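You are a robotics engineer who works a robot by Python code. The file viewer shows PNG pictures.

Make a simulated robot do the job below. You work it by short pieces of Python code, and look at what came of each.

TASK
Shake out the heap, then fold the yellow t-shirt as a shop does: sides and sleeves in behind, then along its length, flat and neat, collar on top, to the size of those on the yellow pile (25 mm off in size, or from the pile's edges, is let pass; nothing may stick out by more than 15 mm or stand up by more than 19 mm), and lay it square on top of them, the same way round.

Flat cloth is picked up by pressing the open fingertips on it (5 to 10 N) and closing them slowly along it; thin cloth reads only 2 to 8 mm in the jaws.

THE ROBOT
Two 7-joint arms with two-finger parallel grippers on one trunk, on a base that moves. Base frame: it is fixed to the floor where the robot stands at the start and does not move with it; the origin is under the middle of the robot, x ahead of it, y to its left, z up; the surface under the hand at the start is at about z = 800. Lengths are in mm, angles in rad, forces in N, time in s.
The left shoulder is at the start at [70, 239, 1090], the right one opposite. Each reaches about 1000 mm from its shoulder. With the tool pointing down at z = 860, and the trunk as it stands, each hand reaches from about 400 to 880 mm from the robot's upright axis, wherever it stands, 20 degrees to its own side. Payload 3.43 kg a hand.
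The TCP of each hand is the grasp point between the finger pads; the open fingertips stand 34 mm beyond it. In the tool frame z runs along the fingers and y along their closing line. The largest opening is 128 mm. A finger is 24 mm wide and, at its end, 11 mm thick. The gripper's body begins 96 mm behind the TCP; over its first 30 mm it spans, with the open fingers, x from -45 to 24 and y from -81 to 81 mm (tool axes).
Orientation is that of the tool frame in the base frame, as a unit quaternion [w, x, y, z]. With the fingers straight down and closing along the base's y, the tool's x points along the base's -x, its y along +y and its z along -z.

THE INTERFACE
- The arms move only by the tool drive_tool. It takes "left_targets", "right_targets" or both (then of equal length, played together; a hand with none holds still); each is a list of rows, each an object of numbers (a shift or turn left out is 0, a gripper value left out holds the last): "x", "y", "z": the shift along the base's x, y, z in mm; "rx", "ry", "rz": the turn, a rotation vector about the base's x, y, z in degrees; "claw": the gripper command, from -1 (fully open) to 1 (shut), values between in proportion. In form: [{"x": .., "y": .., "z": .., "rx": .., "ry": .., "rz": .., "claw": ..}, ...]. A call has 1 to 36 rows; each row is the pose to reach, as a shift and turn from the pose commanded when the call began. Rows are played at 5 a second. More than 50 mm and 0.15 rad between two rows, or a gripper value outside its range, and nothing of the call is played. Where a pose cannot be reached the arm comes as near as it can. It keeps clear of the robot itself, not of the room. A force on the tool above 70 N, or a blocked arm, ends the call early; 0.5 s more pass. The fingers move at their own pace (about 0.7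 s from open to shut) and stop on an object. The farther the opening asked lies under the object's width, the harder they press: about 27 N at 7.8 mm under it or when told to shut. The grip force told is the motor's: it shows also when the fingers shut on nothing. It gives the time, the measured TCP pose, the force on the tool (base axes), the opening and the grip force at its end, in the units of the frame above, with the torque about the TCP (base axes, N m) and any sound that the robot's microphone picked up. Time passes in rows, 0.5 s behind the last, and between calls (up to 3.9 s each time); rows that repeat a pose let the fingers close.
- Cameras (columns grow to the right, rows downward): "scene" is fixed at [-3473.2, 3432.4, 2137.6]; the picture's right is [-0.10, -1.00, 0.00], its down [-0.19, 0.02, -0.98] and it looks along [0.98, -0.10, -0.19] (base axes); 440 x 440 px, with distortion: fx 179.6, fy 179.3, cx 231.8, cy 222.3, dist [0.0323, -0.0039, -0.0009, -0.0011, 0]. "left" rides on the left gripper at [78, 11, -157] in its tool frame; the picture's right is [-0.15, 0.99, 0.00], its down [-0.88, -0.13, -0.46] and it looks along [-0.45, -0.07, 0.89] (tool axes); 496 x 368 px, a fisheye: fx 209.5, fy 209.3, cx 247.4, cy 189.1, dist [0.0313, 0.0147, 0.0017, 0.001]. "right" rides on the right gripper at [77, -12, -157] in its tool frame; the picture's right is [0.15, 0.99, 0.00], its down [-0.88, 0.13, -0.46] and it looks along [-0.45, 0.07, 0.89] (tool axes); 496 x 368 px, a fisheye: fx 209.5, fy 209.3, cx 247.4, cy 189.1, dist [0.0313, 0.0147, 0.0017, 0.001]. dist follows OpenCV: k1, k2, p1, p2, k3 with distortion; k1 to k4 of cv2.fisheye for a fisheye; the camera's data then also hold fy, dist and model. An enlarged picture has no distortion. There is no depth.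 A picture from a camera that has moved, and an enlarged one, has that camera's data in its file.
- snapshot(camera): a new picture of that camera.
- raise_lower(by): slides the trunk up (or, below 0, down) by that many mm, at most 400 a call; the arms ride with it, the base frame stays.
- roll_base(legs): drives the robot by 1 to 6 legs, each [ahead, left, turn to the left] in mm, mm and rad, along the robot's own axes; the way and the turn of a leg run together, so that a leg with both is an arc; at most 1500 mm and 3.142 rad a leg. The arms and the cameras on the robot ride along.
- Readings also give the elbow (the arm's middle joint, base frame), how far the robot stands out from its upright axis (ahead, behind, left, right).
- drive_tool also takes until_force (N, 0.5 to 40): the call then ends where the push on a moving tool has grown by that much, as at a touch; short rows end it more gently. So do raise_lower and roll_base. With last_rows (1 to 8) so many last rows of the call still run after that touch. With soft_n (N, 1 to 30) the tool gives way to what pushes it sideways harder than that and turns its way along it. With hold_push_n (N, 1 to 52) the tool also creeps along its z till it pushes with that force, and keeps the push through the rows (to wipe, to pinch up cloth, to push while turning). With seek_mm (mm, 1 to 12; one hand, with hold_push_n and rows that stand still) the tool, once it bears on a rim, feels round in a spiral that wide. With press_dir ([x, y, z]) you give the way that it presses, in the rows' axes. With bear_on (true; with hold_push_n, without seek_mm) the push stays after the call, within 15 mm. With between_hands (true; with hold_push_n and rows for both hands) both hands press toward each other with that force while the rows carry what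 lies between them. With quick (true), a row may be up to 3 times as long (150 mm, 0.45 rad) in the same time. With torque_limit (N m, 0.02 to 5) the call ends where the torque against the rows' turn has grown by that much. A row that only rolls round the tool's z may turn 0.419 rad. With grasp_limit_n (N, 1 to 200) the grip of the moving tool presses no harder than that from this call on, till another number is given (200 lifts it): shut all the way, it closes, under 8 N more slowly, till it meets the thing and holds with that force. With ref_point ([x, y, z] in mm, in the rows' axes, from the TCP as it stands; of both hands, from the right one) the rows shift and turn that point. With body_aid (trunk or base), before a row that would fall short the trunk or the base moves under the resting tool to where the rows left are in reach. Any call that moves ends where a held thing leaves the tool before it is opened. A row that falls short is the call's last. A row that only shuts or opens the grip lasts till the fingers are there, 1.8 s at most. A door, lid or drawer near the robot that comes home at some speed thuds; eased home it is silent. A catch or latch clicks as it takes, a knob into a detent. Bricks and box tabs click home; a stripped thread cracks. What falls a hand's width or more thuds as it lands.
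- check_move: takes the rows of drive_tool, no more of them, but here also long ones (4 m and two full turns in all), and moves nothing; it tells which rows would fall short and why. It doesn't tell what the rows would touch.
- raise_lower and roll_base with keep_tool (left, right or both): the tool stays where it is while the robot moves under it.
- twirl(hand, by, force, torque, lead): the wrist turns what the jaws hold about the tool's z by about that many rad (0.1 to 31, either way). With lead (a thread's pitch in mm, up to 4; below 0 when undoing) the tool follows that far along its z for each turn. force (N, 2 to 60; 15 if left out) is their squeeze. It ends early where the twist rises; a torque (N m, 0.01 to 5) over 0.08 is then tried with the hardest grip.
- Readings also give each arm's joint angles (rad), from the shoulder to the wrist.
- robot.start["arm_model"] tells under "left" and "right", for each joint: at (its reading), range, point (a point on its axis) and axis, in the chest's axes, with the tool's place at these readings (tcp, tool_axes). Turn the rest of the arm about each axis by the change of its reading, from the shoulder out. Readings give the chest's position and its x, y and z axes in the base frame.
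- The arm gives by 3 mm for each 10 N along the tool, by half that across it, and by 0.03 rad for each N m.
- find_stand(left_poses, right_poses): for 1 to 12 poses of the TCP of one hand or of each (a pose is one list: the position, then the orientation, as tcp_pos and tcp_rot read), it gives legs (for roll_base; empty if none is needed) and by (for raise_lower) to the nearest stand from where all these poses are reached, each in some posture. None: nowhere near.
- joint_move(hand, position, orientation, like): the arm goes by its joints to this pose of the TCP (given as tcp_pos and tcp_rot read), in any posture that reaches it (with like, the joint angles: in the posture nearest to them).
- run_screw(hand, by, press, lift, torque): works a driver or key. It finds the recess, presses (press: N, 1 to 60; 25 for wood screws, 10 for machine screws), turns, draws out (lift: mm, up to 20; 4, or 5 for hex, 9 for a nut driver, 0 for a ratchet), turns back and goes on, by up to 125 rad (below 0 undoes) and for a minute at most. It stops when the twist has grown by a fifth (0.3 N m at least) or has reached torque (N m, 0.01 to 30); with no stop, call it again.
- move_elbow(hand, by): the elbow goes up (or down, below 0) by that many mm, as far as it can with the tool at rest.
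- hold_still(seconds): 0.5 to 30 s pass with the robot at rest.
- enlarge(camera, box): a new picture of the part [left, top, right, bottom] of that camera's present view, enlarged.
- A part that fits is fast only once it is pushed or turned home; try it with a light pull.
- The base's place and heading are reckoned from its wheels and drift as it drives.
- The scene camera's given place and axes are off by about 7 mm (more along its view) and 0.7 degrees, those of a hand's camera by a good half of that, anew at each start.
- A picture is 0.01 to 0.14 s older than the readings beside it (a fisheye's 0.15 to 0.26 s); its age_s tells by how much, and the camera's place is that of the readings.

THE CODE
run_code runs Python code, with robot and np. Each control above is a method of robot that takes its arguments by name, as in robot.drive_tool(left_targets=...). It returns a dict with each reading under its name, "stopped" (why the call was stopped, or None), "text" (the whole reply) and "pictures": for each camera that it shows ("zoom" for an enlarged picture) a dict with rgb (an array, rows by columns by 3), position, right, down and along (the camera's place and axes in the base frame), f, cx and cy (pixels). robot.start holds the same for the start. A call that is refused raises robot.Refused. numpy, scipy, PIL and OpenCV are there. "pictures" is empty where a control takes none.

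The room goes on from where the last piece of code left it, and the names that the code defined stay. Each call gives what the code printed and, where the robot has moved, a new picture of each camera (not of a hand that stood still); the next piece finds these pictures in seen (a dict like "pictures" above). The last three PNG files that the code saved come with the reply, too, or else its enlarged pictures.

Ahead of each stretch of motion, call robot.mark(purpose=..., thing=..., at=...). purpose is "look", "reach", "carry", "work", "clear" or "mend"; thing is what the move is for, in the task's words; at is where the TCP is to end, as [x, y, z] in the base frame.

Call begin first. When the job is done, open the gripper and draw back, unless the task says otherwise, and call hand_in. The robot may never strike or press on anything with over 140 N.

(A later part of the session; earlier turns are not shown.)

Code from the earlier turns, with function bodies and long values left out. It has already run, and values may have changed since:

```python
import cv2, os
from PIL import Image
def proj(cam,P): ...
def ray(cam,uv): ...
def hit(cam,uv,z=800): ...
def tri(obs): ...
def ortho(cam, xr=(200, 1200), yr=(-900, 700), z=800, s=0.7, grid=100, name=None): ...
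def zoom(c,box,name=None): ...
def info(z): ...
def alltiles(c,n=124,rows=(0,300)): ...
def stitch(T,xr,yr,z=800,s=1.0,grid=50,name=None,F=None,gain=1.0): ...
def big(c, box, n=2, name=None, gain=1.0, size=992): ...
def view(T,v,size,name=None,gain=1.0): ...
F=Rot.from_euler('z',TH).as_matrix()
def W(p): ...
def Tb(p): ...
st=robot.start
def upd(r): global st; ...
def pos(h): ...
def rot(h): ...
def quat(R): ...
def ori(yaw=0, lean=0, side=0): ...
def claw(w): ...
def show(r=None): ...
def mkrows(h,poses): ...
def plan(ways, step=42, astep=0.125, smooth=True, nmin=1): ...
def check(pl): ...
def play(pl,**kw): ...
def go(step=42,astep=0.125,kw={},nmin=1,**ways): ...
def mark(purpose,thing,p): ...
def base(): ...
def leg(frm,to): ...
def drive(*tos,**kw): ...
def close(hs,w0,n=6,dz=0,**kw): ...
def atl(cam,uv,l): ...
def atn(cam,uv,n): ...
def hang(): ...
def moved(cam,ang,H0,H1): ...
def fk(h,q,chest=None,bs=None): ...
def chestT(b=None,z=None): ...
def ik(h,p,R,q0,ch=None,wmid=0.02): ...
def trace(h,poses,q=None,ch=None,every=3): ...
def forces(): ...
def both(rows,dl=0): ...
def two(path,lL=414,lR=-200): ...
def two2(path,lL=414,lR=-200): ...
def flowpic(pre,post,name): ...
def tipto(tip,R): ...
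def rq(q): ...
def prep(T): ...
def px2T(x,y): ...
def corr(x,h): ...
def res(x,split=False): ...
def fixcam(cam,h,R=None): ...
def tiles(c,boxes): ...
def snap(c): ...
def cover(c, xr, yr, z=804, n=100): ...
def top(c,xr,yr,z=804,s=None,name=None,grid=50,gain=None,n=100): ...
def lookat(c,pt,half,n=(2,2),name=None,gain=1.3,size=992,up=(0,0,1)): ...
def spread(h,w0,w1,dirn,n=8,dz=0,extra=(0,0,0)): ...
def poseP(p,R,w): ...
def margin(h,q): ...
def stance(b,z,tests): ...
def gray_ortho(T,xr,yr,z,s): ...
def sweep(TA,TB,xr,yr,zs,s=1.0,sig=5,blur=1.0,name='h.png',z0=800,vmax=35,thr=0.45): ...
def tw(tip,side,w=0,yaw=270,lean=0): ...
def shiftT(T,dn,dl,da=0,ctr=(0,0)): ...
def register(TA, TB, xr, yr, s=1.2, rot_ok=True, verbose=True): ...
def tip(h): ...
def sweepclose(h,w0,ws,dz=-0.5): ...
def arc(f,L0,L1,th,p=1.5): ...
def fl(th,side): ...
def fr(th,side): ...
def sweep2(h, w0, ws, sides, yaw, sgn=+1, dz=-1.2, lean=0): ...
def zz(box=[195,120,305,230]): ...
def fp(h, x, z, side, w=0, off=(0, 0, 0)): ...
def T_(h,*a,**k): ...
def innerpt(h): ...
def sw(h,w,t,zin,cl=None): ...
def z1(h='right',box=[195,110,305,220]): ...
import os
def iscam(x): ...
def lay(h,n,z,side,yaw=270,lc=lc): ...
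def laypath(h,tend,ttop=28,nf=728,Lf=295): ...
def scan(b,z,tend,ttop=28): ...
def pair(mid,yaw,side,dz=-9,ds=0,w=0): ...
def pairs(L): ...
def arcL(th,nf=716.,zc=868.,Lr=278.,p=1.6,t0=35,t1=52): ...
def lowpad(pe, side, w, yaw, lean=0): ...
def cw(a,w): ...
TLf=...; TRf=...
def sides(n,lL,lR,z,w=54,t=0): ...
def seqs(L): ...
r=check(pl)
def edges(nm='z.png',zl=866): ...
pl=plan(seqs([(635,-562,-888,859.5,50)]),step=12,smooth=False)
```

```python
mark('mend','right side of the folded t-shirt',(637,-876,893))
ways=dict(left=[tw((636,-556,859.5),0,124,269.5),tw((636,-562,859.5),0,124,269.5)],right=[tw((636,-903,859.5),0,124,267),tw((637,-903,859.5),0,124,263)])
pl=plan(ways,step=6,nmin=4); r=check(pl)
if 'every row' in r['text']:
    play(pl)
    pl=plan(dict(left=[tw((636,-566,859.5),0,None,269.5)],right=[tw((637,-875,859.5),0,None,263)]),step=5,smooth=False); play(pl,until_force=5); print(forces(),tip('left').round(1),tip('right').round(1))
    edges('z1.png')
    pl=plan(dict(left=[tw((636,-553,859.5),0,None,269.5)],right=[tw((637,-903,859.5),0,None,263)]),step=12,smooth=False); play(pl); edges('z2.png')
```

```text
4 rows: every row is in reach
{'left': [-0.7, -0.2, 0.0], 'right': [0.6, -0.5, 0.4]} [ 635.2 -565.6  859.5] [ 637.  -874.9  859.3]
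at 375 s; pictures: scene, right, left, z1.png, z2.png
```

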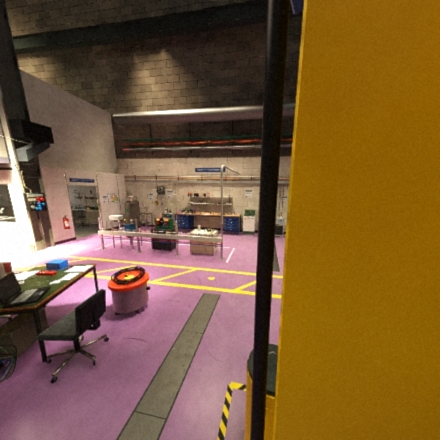

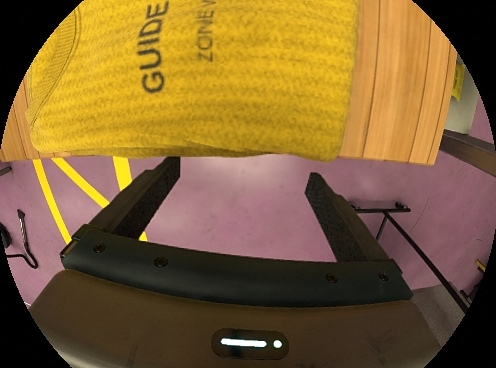

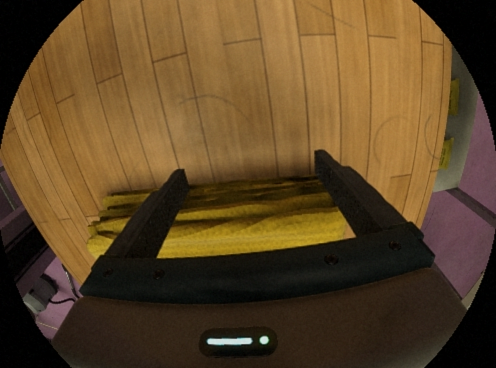

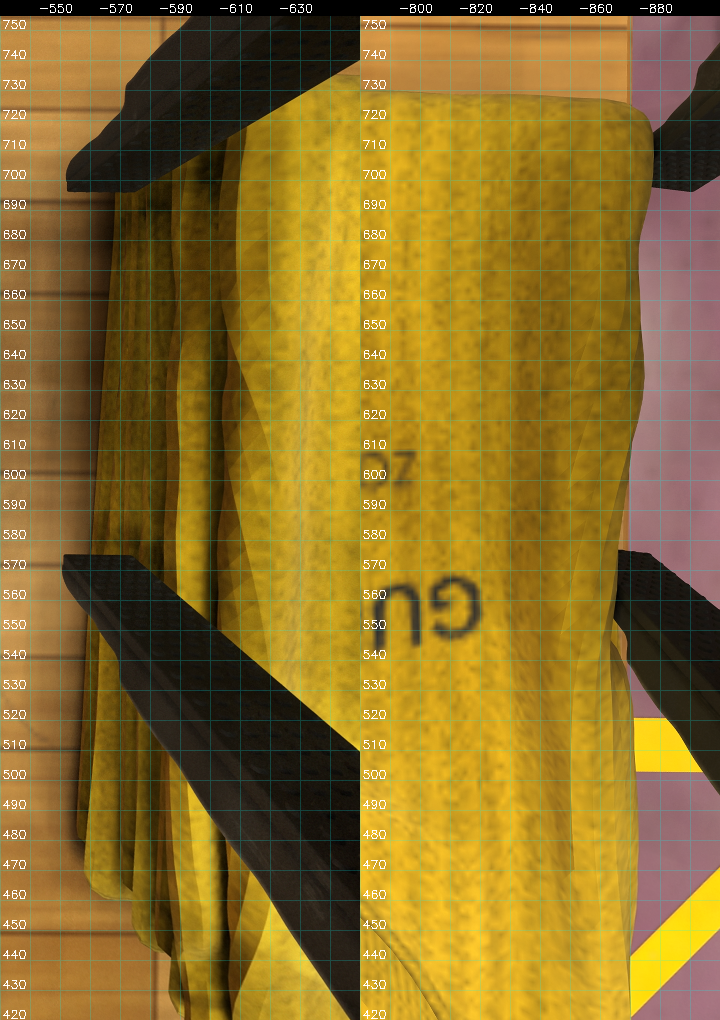

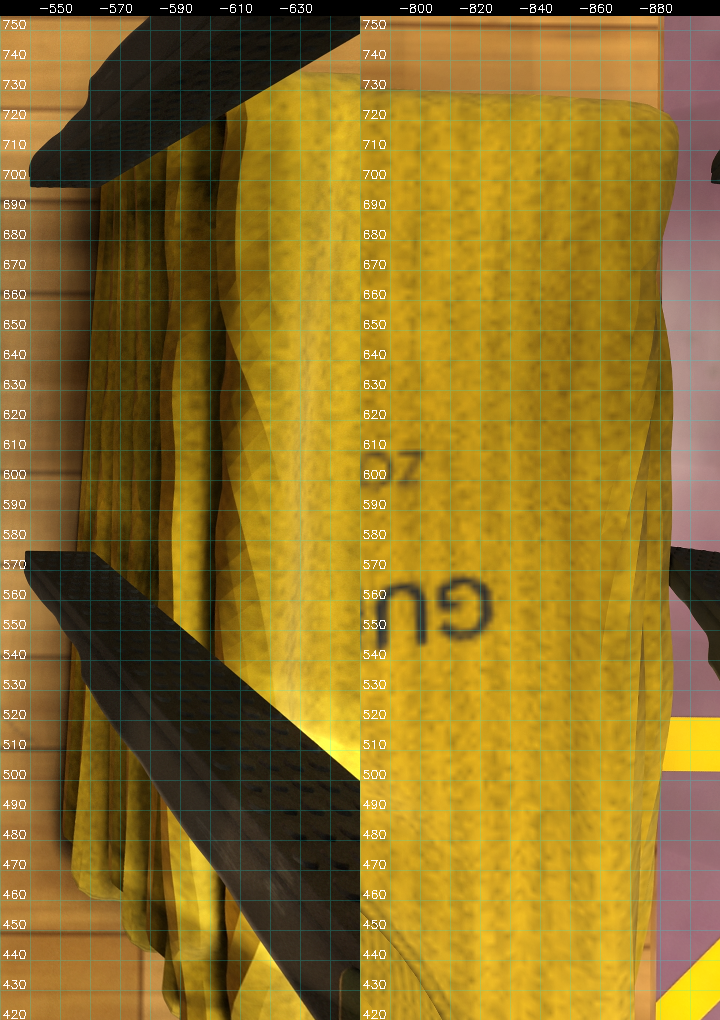

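```python
mark('mend','folded t-shirt: centre it on the pile',(600,-730,1040))
ways=dict(left=[tw((636,-553,915),0,124,269.5),tw((600,-635,1010),0,124,269.5)],right=[tw((637,-905,915),0,124,265),tw((600,-850,1010),0,124,269.5)])
pl=plan(ways,step=36); r=check(pl)
if 'every row' in r['text']:
    play(pl); show()
    TLg=top('left',(330,790),(-920,-530),z=878,grid=50,n=70); TRg=top('right',(330,790),(-920,-530),z=878,grid=50,n=70)
    Z,Q=sweep(TLg,TRg,(350,760),(-900,-560),np.arange(845,915,1.0),s=1.5,z0=855,vmax=50,sig=5)
```

```text
7 rows: every row is in reach
t 377.2 stopped None base [-358.7, -692.3, -0.285] chest [-354.1, -695.8, 1099.4]
  left T [ 599.6 -635.7 1043.8] F [-0.3, -0.2, -0.3] w 123.7 g 0.1 q [1.855, 0.272, -1.613, 0.979, -1.365, 1.751, 2.278] elb [ 323. -443. 1217.]
  right T [ 600.4 -849.9 1044.1] F [0.5, -0.1, -0.1] w 124.0 g 0.0 q [1.833, 0.183, -1.557, 0.92, -1.408, 1.773, -0.808] elb [  333. -1052.  1211.]
at 377 s; pictures: scene, right, left, l.png, r.png, h.png
```

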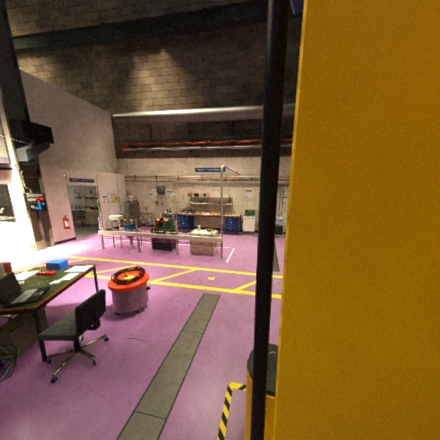

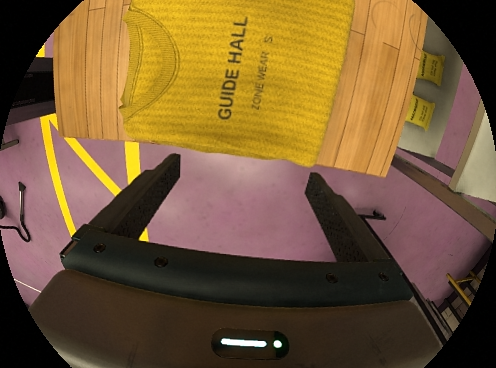

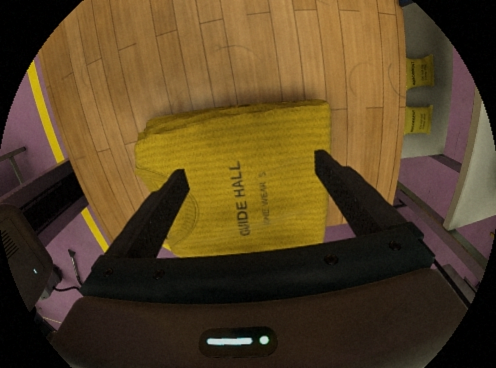

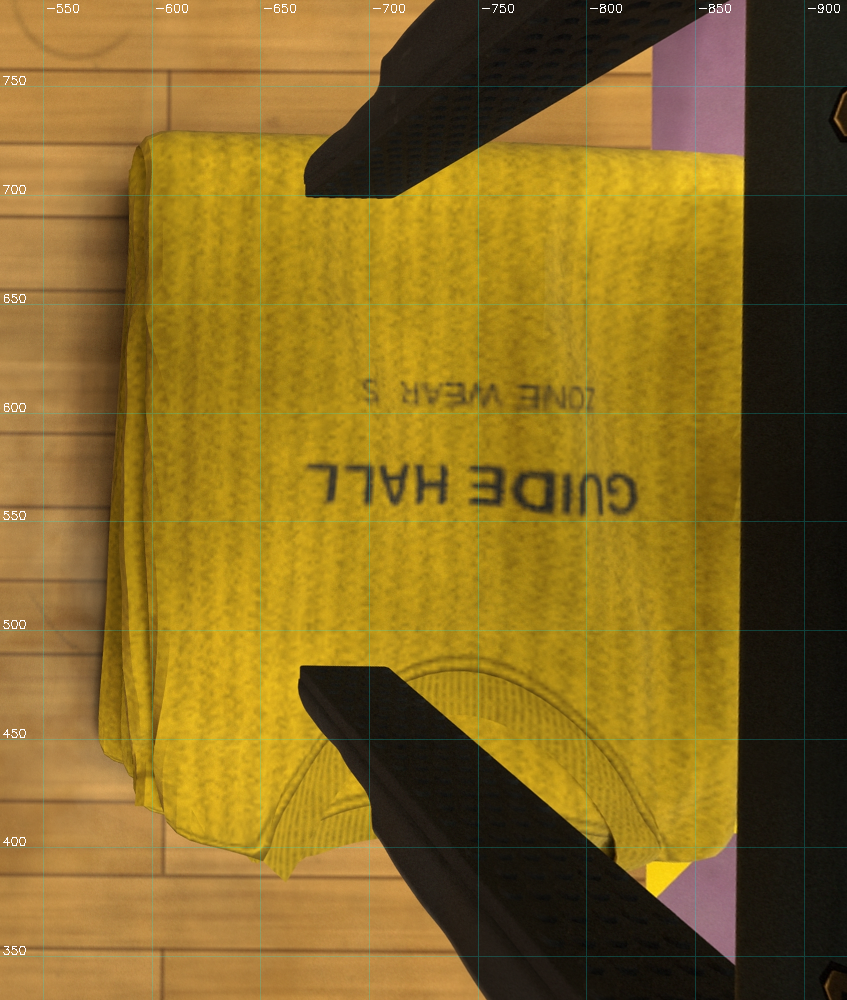

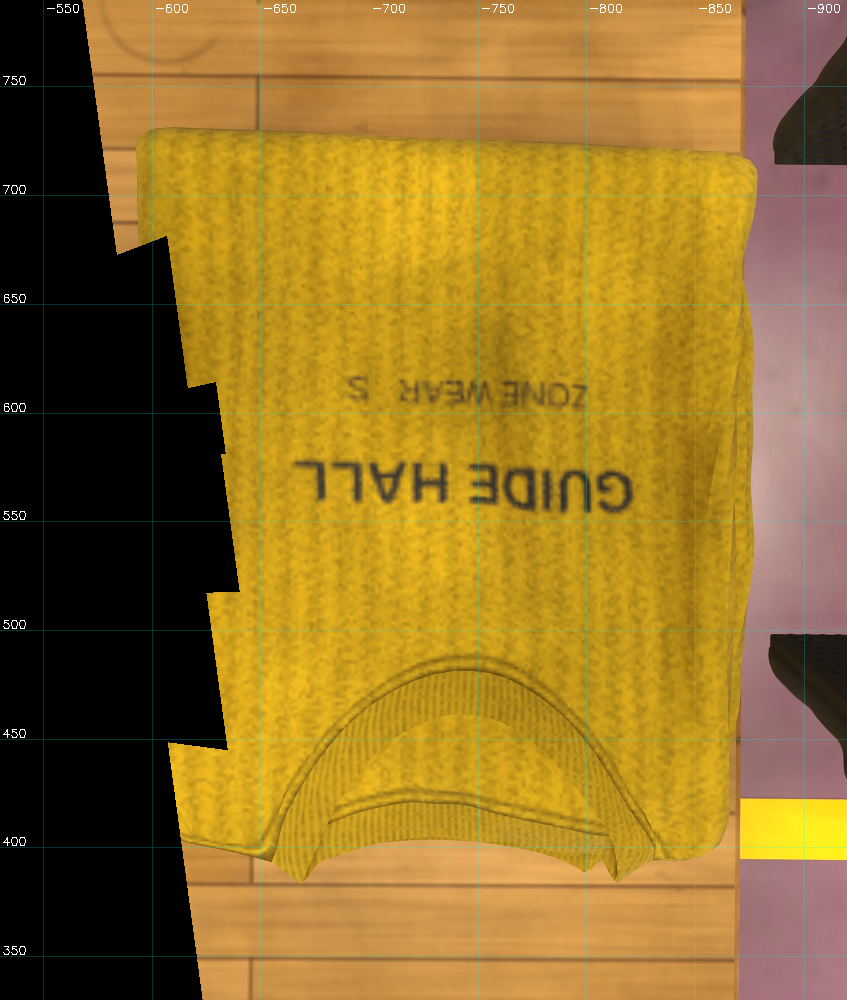

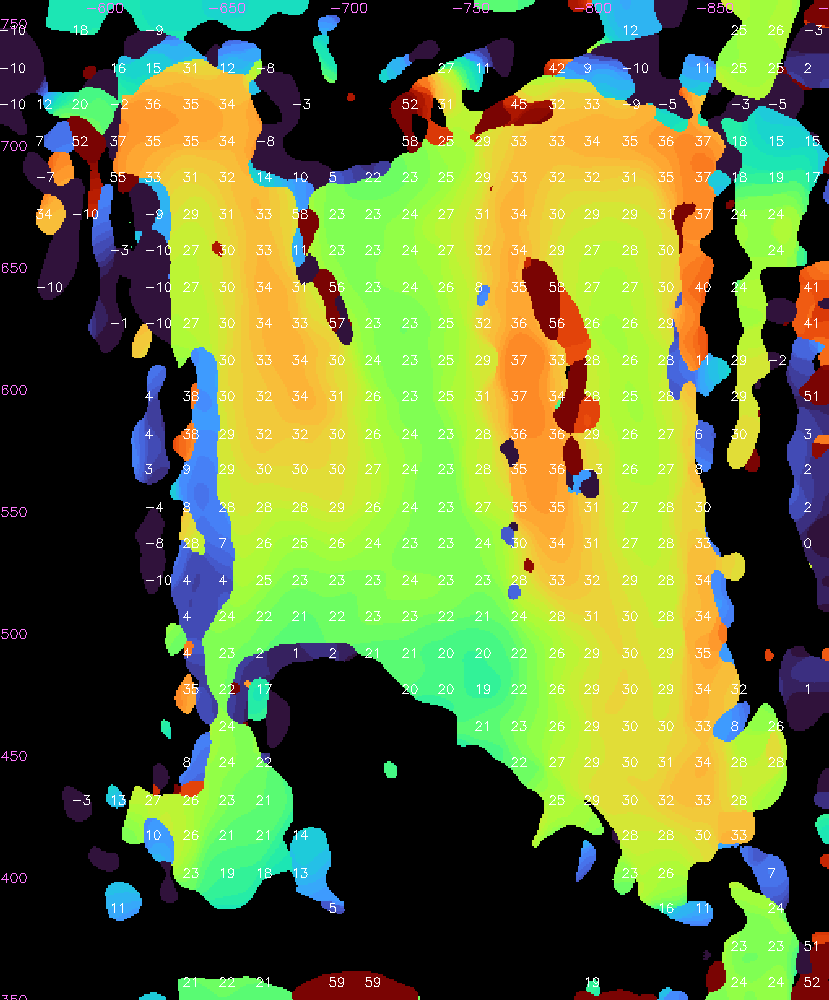

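```python
def both(nL,lL,nR,lR,z,w=None): return dict(left=[tw((nL,lL,z),0,w,269.5)],right=[tw((nR,lR,z),0,w,269.5)])
play(plan(both(580,-632,578,-830,892,124),step=36))
play(plan(both(580,-632,578,-830,868),step=4,smooth=False),until_force=3); print(forces(),tip('left').round(1),tip('right').round(1))
zc=max(868,min(tip('left')[2],tip('right')[2]))
cL0=snap('left')
play(plan(both(577,-622,576,-819,zc),step=2.5,smooth=False),until_force=6); print(forces(),tip('left').round(1),tip('right').round(1))
mark('clear','folded yellow t-shirt',(580,-730,1044))
play(plan(dict(left=[tw((577,-622,900),0,None,269.5),tw((590,-640,1010),0,None,269.5)],right=[tw((576,-819,900),0,None,269.5),tw((590,-840,1010),0,None,269.5)]),step=30))
TLg=top('left',(330,790),(-920,-530),z=870,grid=50,n=70); TRg=top('right',(330,790),(-920,-530),z=870,grid=50,n=70)
Z,Q=sweep(TLg,TRg,(350,760),(-900,-560),np.arange(845,915,1.0),s=1.5,z0=855,vmax=50,sig=5)
```

```text
{'left': [-0.2, 0.2, 2.8], 'right': [0.7, -0.1, 3.0]} [ 580.7 -632.5  869.7] [ 577.9 -830.5  869.8]
{'left': [0.1, -2.1, 2.6], 'right': [0.6, -2.4, 2.9]} [ 576.9 -623.1  869.3] [ 576.7 -820.3  869.4]
at 384 s; pictures: scene, right, left, l.png, r.png, h.png
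```

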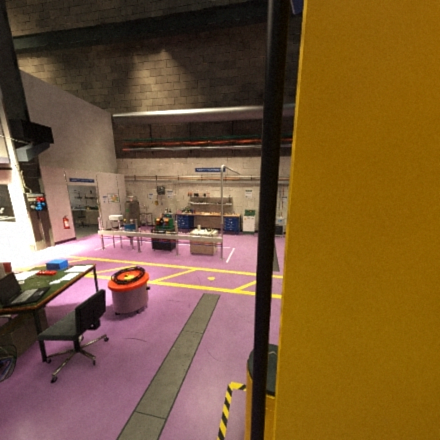

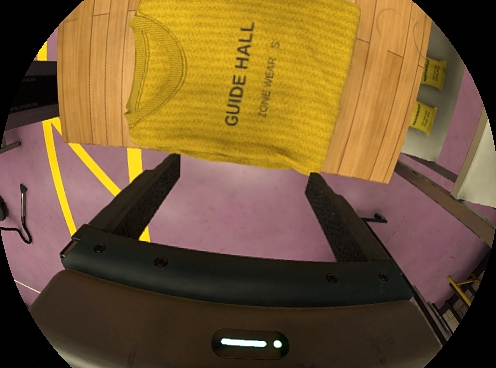

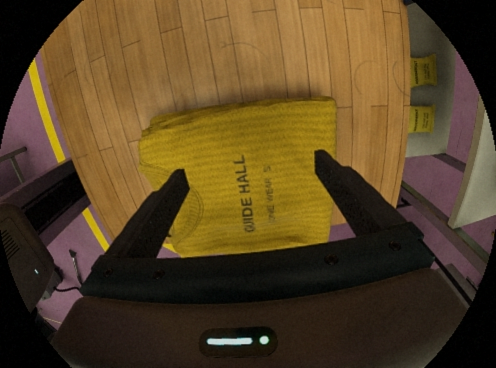

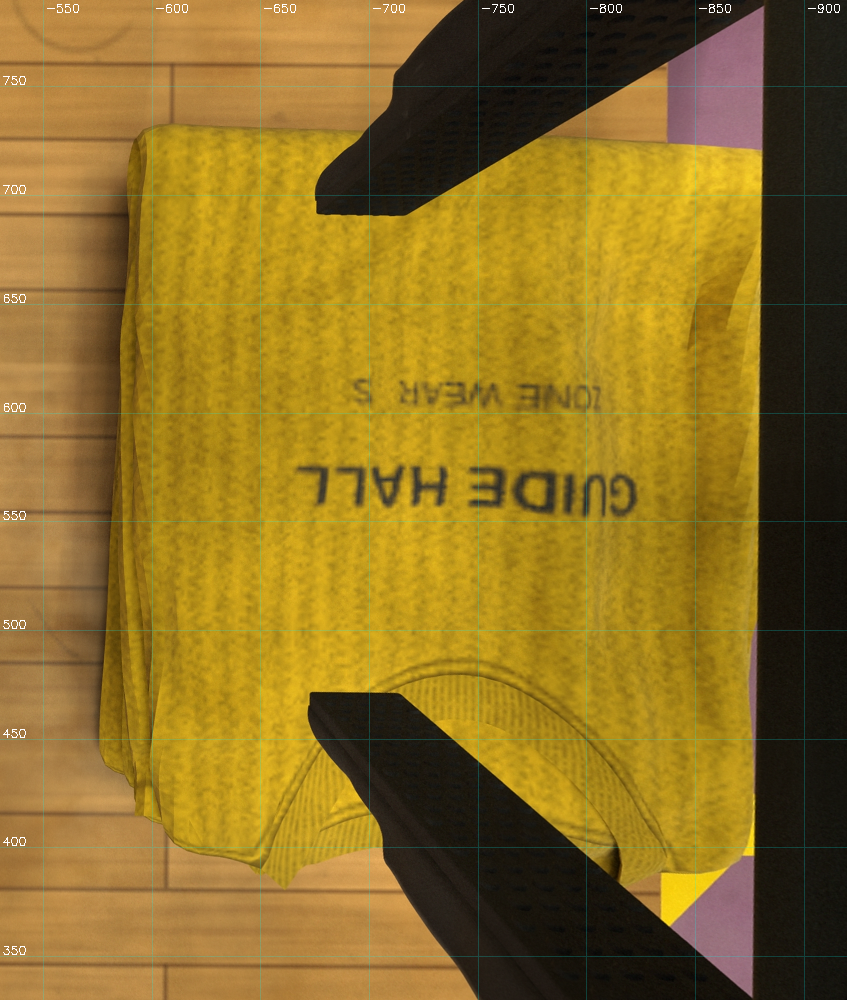

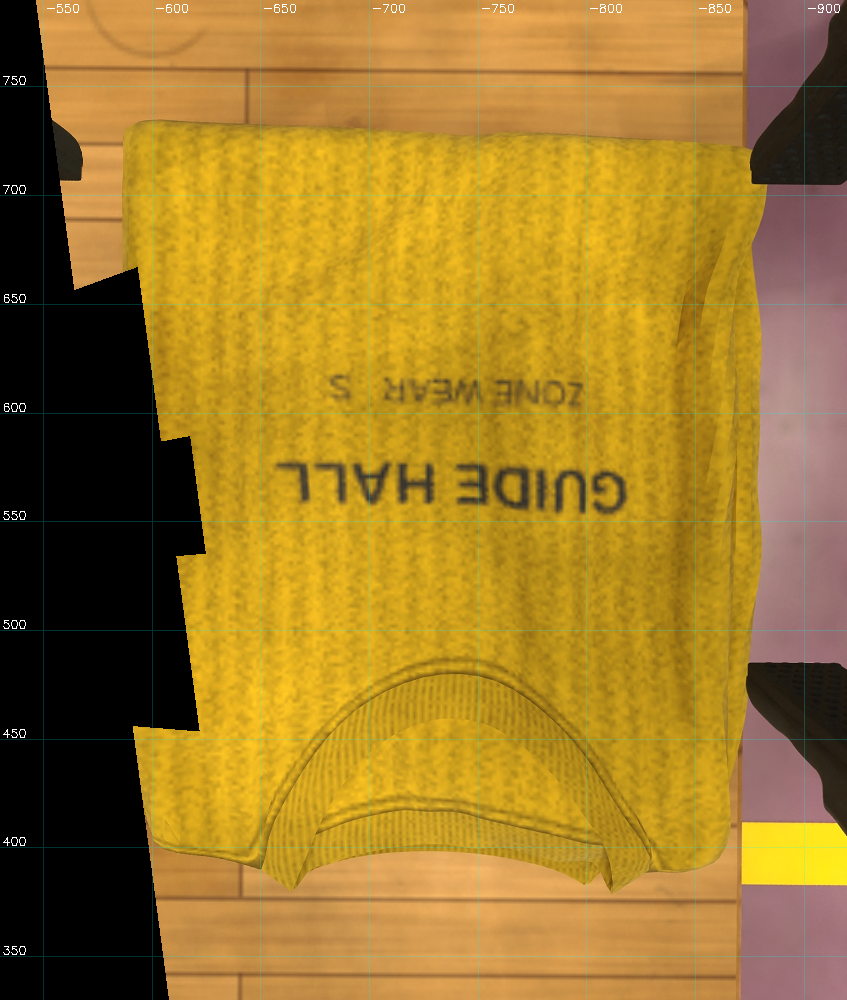

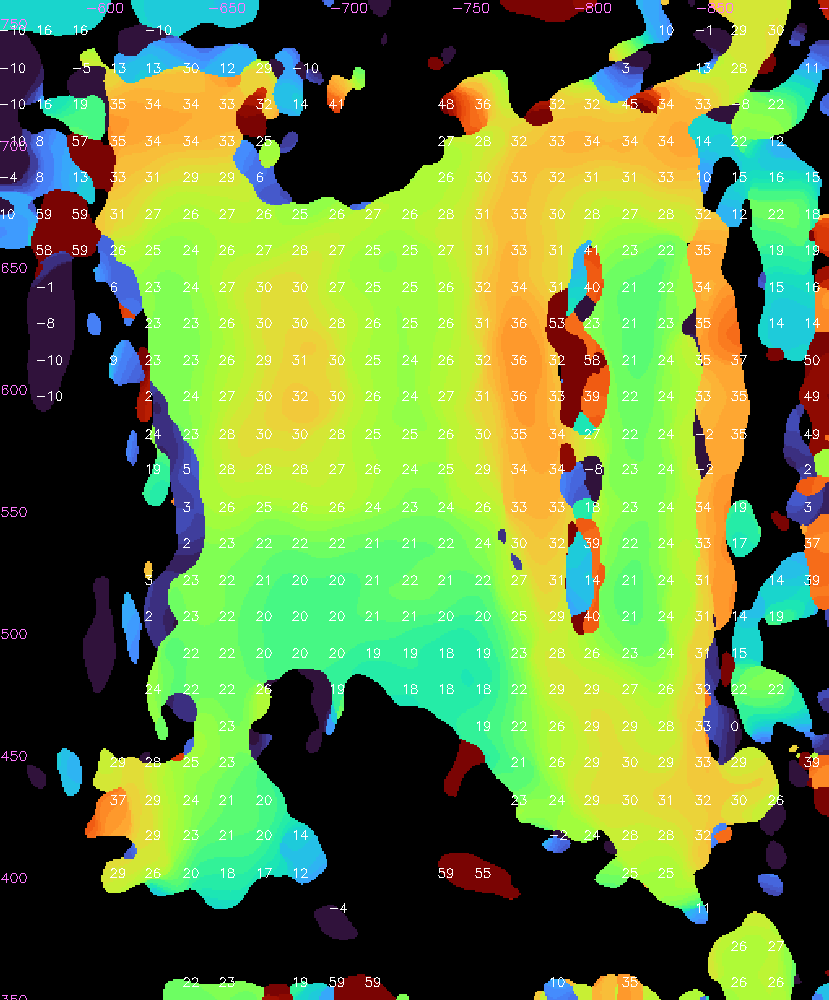

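```python
mark('mend','right side of the folded t-shirt: smooth the top outward',(572,-845,905))
play(plan(dict(right=[tw((572,-831,892),0,92,269.5)]),step=36))
play(plan(dict(right=[tw((572,-831,870.5),0,None,269.5)]),step=5,smooth=False),until_force=3); print(forces(),tip('right').round(1))
zc=max(870.5,tip('right')[2]-0.5)
play(plan(dict(right=[tw((572,-844,zc),0,None,269.5)]),step=3,smooth=False),until_force=6); print(forces(),tip('right').round(1))
mark('clear','folded yellow t-shirt',(572,-900,1044))
play(plan(dict(right=[tw((572,-845,900),0,None,269.5),tw((572,-905,1010),0,None,269.5)]),step=30))
TRg=top('right',(360,760),(-920,-680),z=878,grid=10,n=60,s=2.6)
TLg=cover('left',(330,790),(-920,-530),878,70);TRh=cover('right',(330,790),(-920,-530),878,70)
print(Tb(TRg[0]['position']).round())
Z,Q=sweep(TLg,TRh,(350,760),(-900,-560),np.arange(845,915,1.0),s=1.5,z0=855,vmax=50,sig=5)
```

```text
{'left': [-0.3, -0.1, -0.5], 'right': [0.7, -0.2, 1.9]} [ 572.1 -831.2  871. ]
{'left': [-0.5, -0.3, -0.4], 'right': [1.0, 1.9, 2.6]} [ 571.9 -843.2  870.3]
[ 565. -830. 1195.]
at 391 s; pictures: scene, right, r.png, h.png
```

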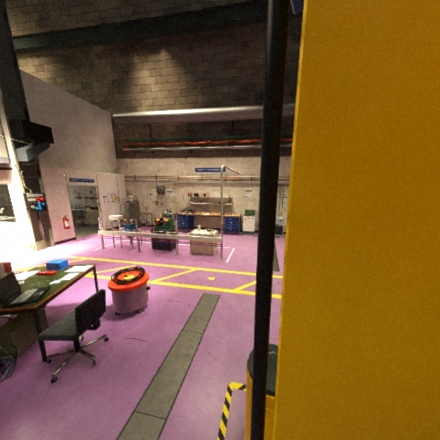

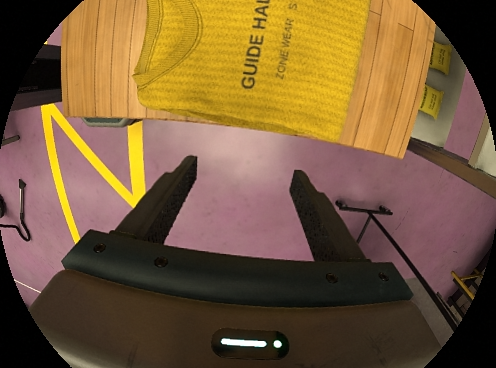

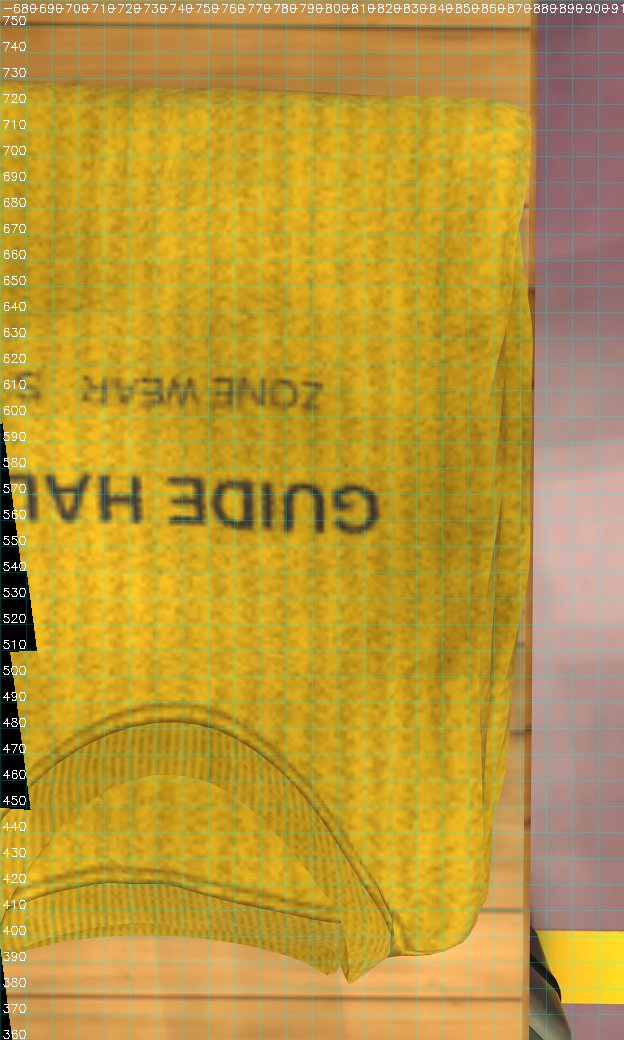

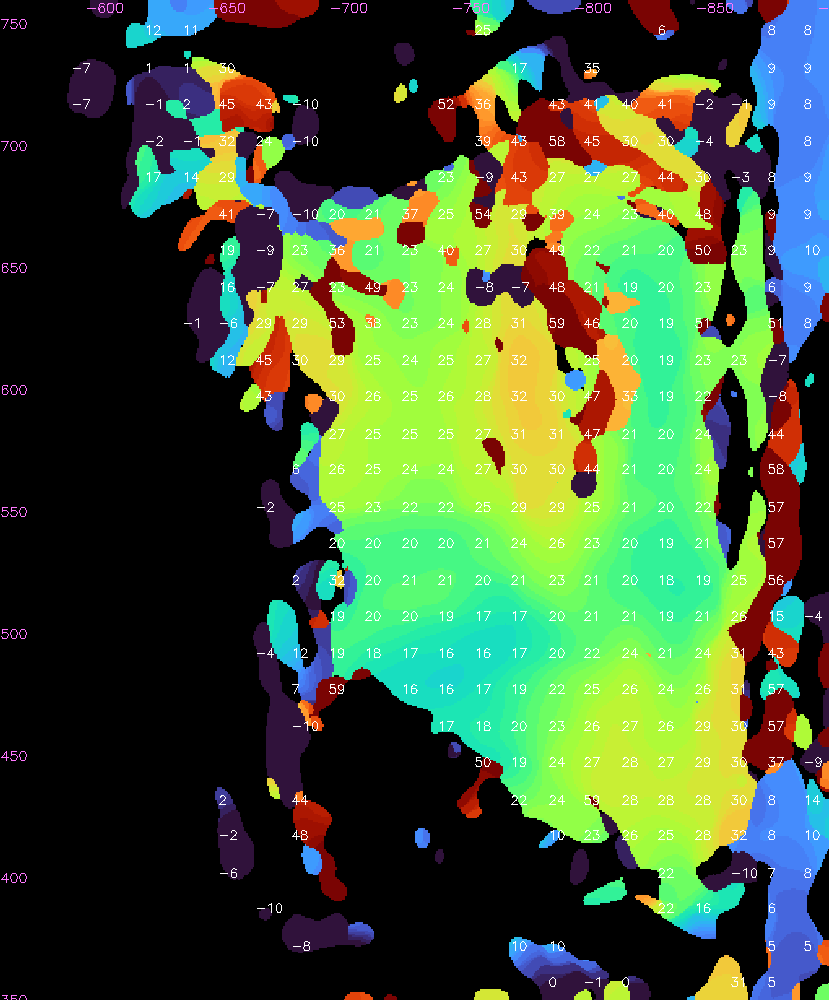

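```python
print(st['time'],tip('left').round(1),tip('right').round(1))
def lview():
    T=cover('left',(370,750),(-690,-560),872,70); return stitch(T,(370,750),(-690,-560),872,3,0,None,F,1.3)
def shifts(A,B):
    o={}
    for nm,(n,l) in dict(farL=(715,-600),midL=(590,-600),nearL=(415,-608),text=(568,-672)).items():
        r=int((750-n)*3);c=int((-560-l)*3);g=lambda im:im[...,0].astype(np.float32)
        t=g(A)[r-54:r+54,c-48:c+48];S_=g(B)[max(0,r-90):r+90,max(0,c-110):c+80]
        m=cv2.matchTemplate(S_,t,cv2.TM_CCOEFF_NORMED);_,mx,_,lc=cv2.minMaxLoc(m)
        o[nm]=(round(-(lc[1]+max(0,r-90)-(r-54))/3,1),round(-(lc[0]+max(0,c-110)-(c-48))/3,1),round(mx,2))
    return o
A0=lview()
mark('mend','folded t-shirt: centre it on the pile',(657,-868,893))
play(plan(dict(right=[tw((650,-910,900),0,54,269.5),tw((657,-908,859.5),0,54,269.5)]),step=36))
play(plan(dict(right=[tw((657,-872,859.5),0,None,269.5)]),step=5,smooth=False),until_force=4); print(forces(),tip('right').round(1))
A1=lview(); print(shifts(A0,A1))
b=top('right',(420,760),(-900,-780),z=866,grid=10,s=3.0,n=70)
Image.fromarray(np.hstack([A0,A1])).save('z.png')
```

```text
391.3 [ 590.1 -638.9 1008.2] [ 572.1 -905.4 1009.9]
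{'left': [-0.4, 0.1, -0.4], 'right': [0.8, -0.4, 0.3]} [ 656.3 -871.8  859.7]
{'farL': (0.0, 0.0, 0.99), 'midL': (-0.3, 0.0, 0.99), 'nearL': (-0.3, 0.0, 0.97), 'text': (-0.3, 0.0, 0.99)}
at 396 s; pictures: scene, right, r.png, z.png
```

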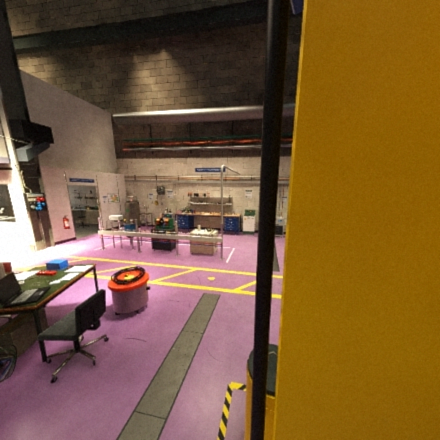

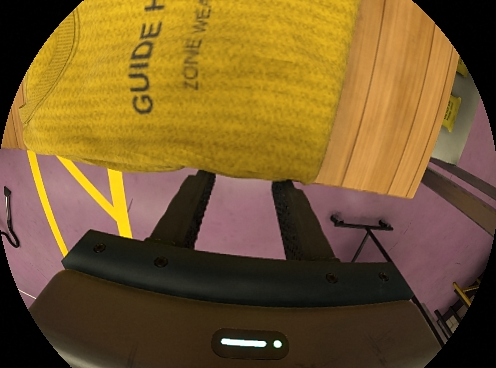

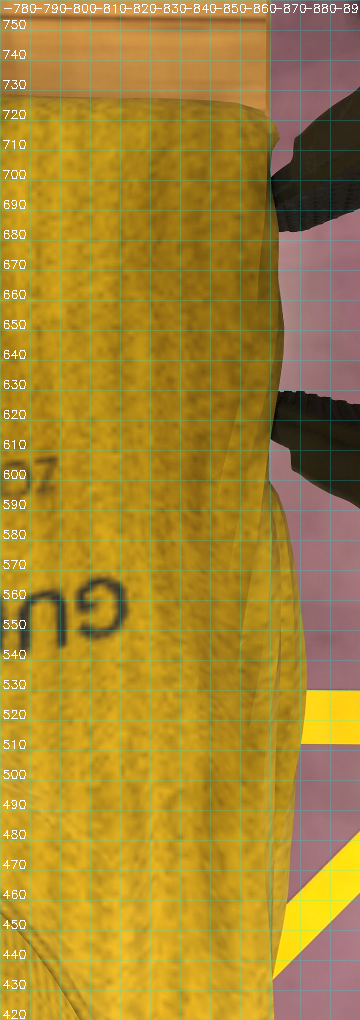

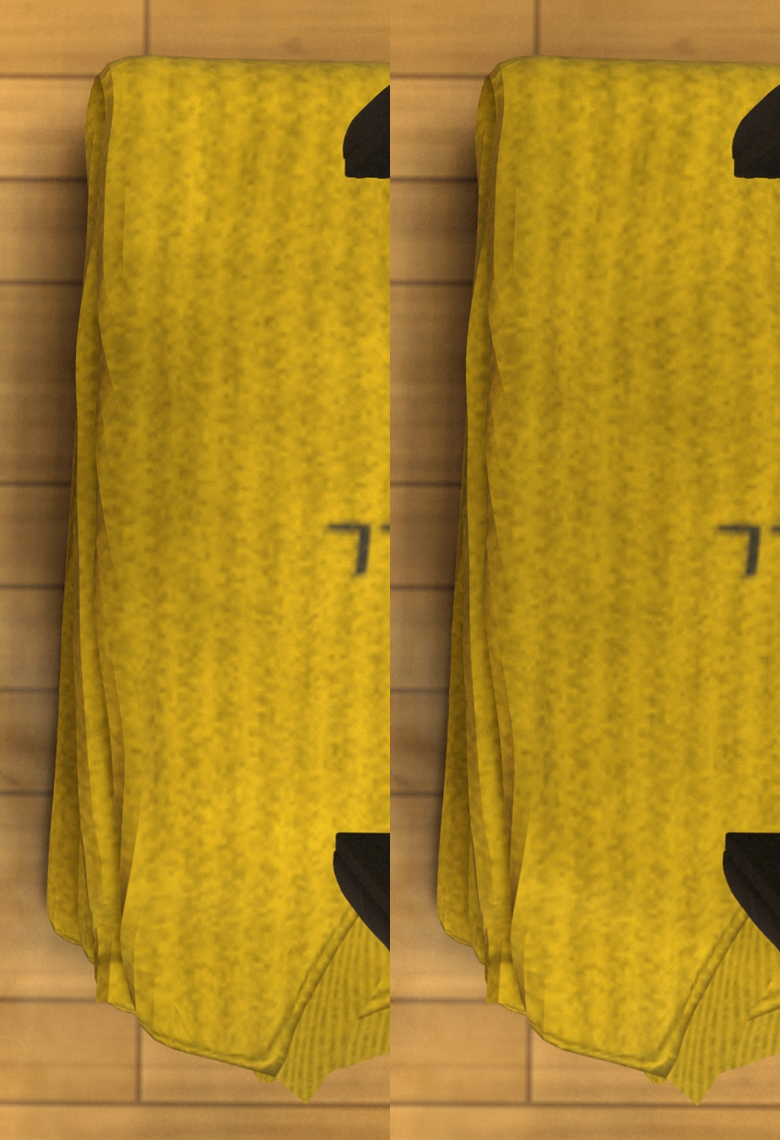

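```python
for l in (-863,-855):
    play(plan(dict(right=[tw((657,l,859.5),0,None,269.5)]),step=4,smooth=False),until_force=4)
    A1=lview(); s_=shifts(A0,A1); print(l,forces()['right'],tip('right').round(1),s_)
    if s_['farL'][1]>5 or st['stopped']: break
b=top('right',(420,760),(-900,-740),z=866,grid=10,s=3.0,n=70)
v=lookat('left',(640,-820,880),(110,110),(2,2),'z1.png',gain=1.4)
```

```text
-863 [0.5, -1.0, 0.0] [ 656.6 -863.3  859.8] {'farL': (0.0, 0.0, 0.99), 'midL': (-0.3, 0.0, 0.99), 'nearL': (-0.3, 0.0, 0.97), 'text': (-0.3, 0.3, 0.99)}
-855 [0.5, -0.6, 0.1] [ 657.  -854.3  859.6] {'farL': (0.0, -0.3, 0.99), 'midL': (-0.3, -0.3, 0.98), 'nearL': (-0.3, -0.3, 0.97), 'text': (-0.3, 0.3, 0.99)}
at 399 s; pictures: scene, right, r.png, z1.png
```

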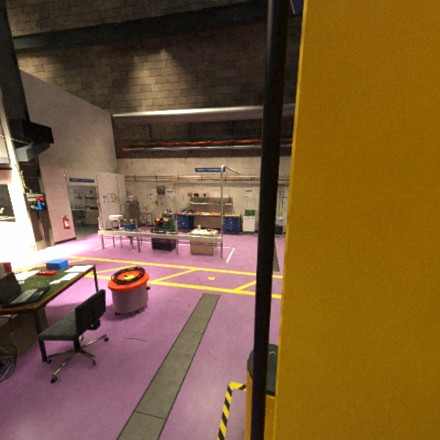

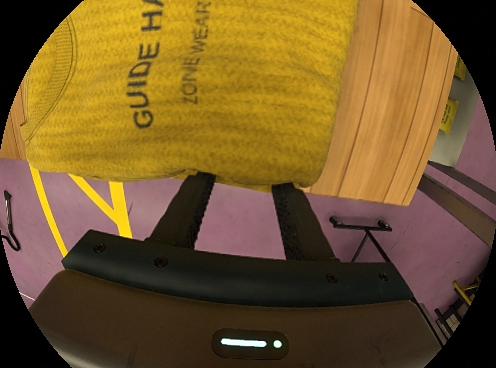

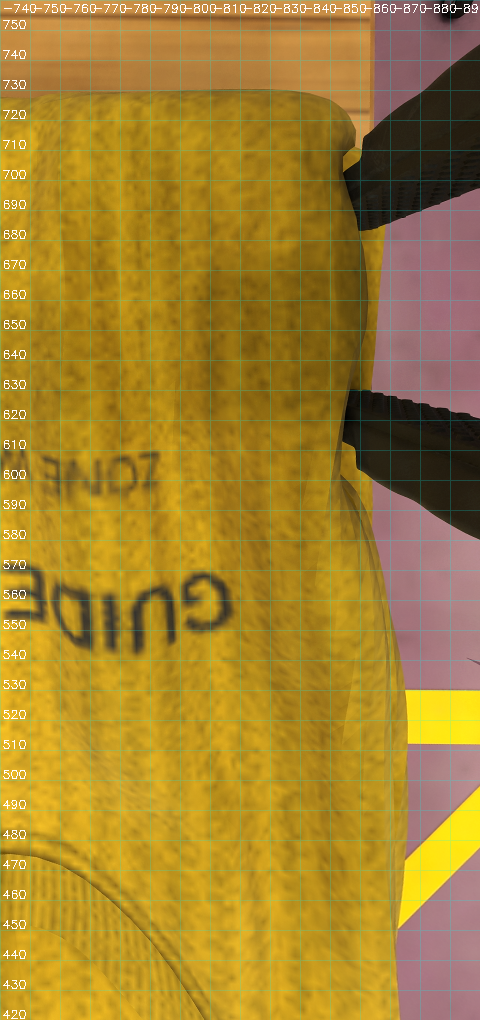

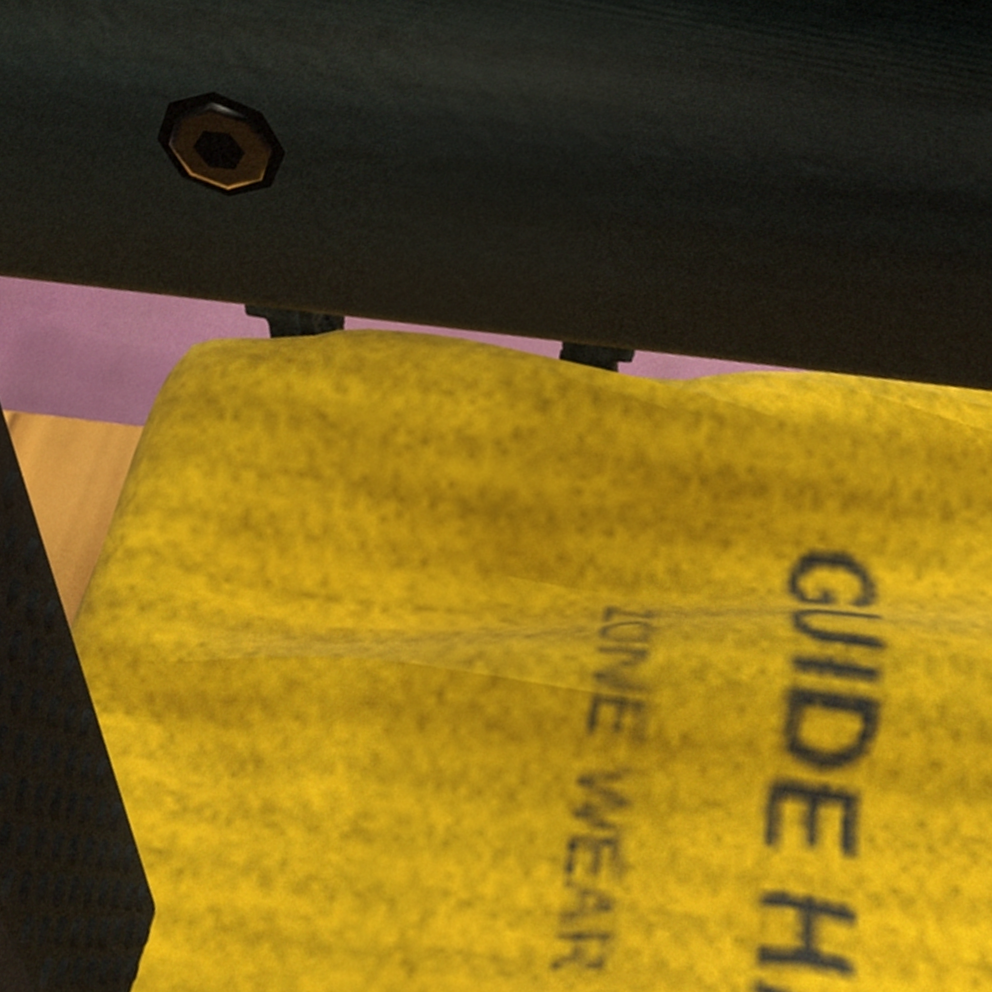

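```python
mark('clear','folded yellow t-shirt',(590,-850,1044))
play(plan(dict(right=[tw((657,-905,859.5),0,None,269.5)]),step=10,smooth=False))
play(plan(dict(right=[tw((650,-906,915),0,None,269.5),tw((590,-855,1010),0,110,269.5)]),step=34))
def survey():
    global TLg,TRg,Z,Q
    TLg=cover('left',(330,790),(-920,-530),875,70);TRg=cover('right',(330,790),(-920,-530),875,70)
    print('cams',Tb(TLg[0]['position']).round(),Tb(TRg[0]['position']).round())
    A=stitch(TLg,(360,760),(-680,-560),875,2.5,20,None,F,1.3);B=stitch(TRg,(360,760),(-910,-640),875,2.5,20,None,F,1.1)
    Image.fromarray(np.hstack([A,B])).save('z.png')
    Z,Q=sweep(TLg,TRg,(350,760),(-900,-560),np.arange(850,910,1.0),s=1.5,z0=855,vmax=50,sig=5)
survey()
```

```text
cams [ 602. -565. 1192.] [ 583. -779. 1194.]
at 402 s; pictures: scene, right, z.png, h.png
```

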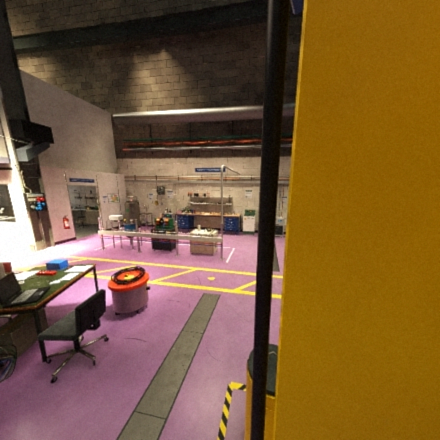

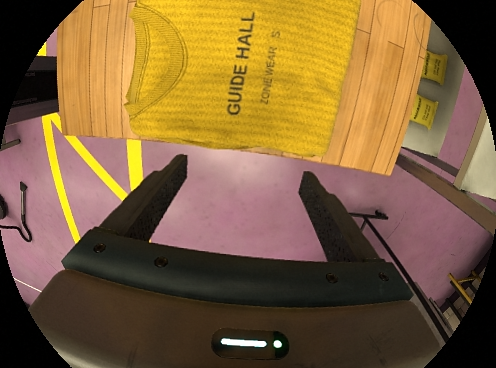

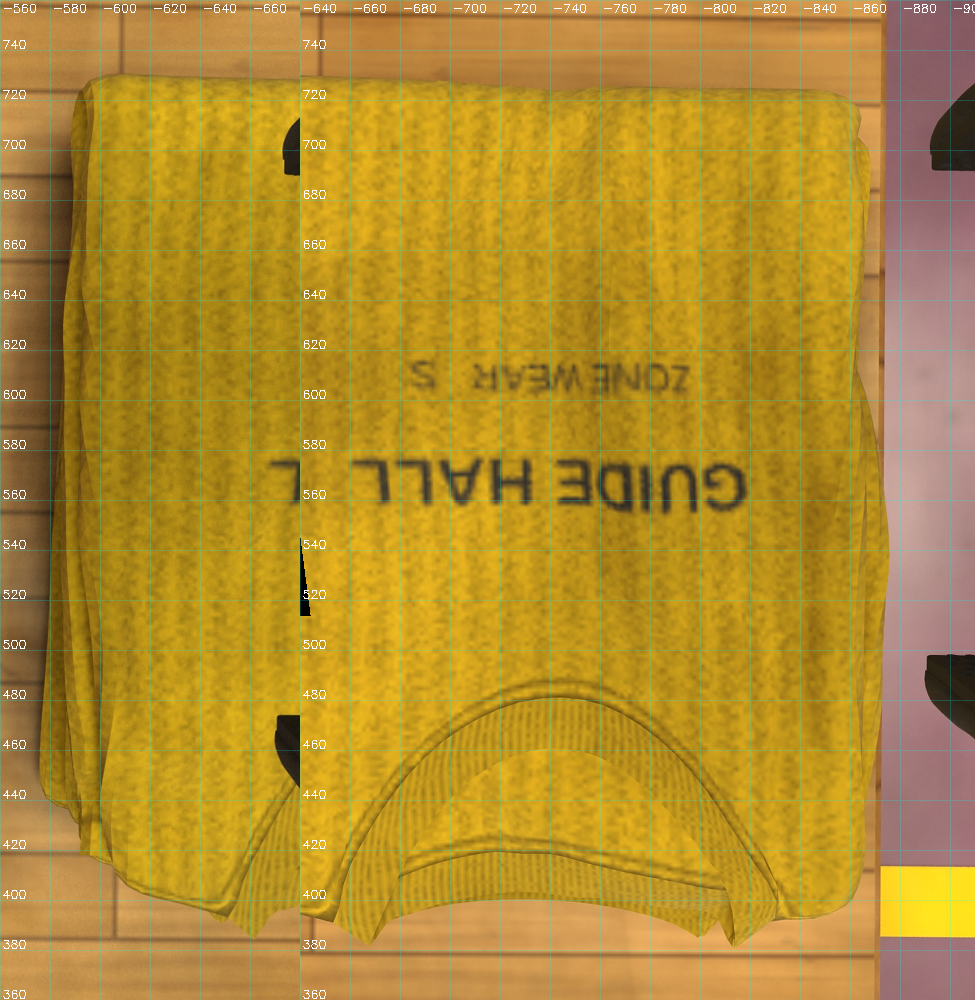

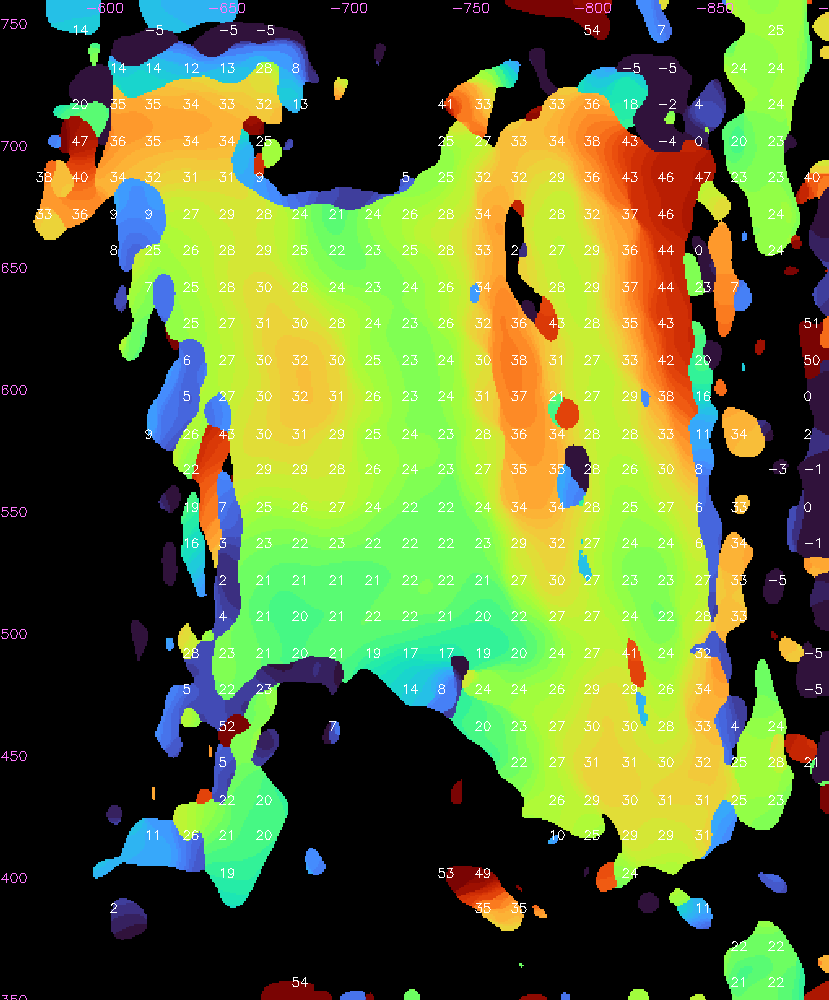

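```python
mark('mend','ridge on the folded t-shirt: pat it flat',(660,-828,910))
play(plan(dict(right=[tw((660,-828,912),0,52,269.5)]),step=36))
play(plan(dict(right=[tw((660,-828,875),0,None,269.5)]),step=6,smooth=False),until_force=3); print(forces(),tip('right').round(1))
mark('clear','folded yellow t-shirt',(590,-855,1044))
play(plan(dict(right=[tw((660,-828,915),0,None,269.5),tw((590,-855,1010),0,110,269.5)]),step=30))
survey()
```

```text
{'left': [-0.5, -0.1, -0.2], 'right': [0.8, 0.0, 0.9]} [ 659.2 -828.8  875. ]
cams [ 602. -565. 1192.] [ 581. -781. 1195.]
at 409 s; pictures: scene, z.png, h.png
```

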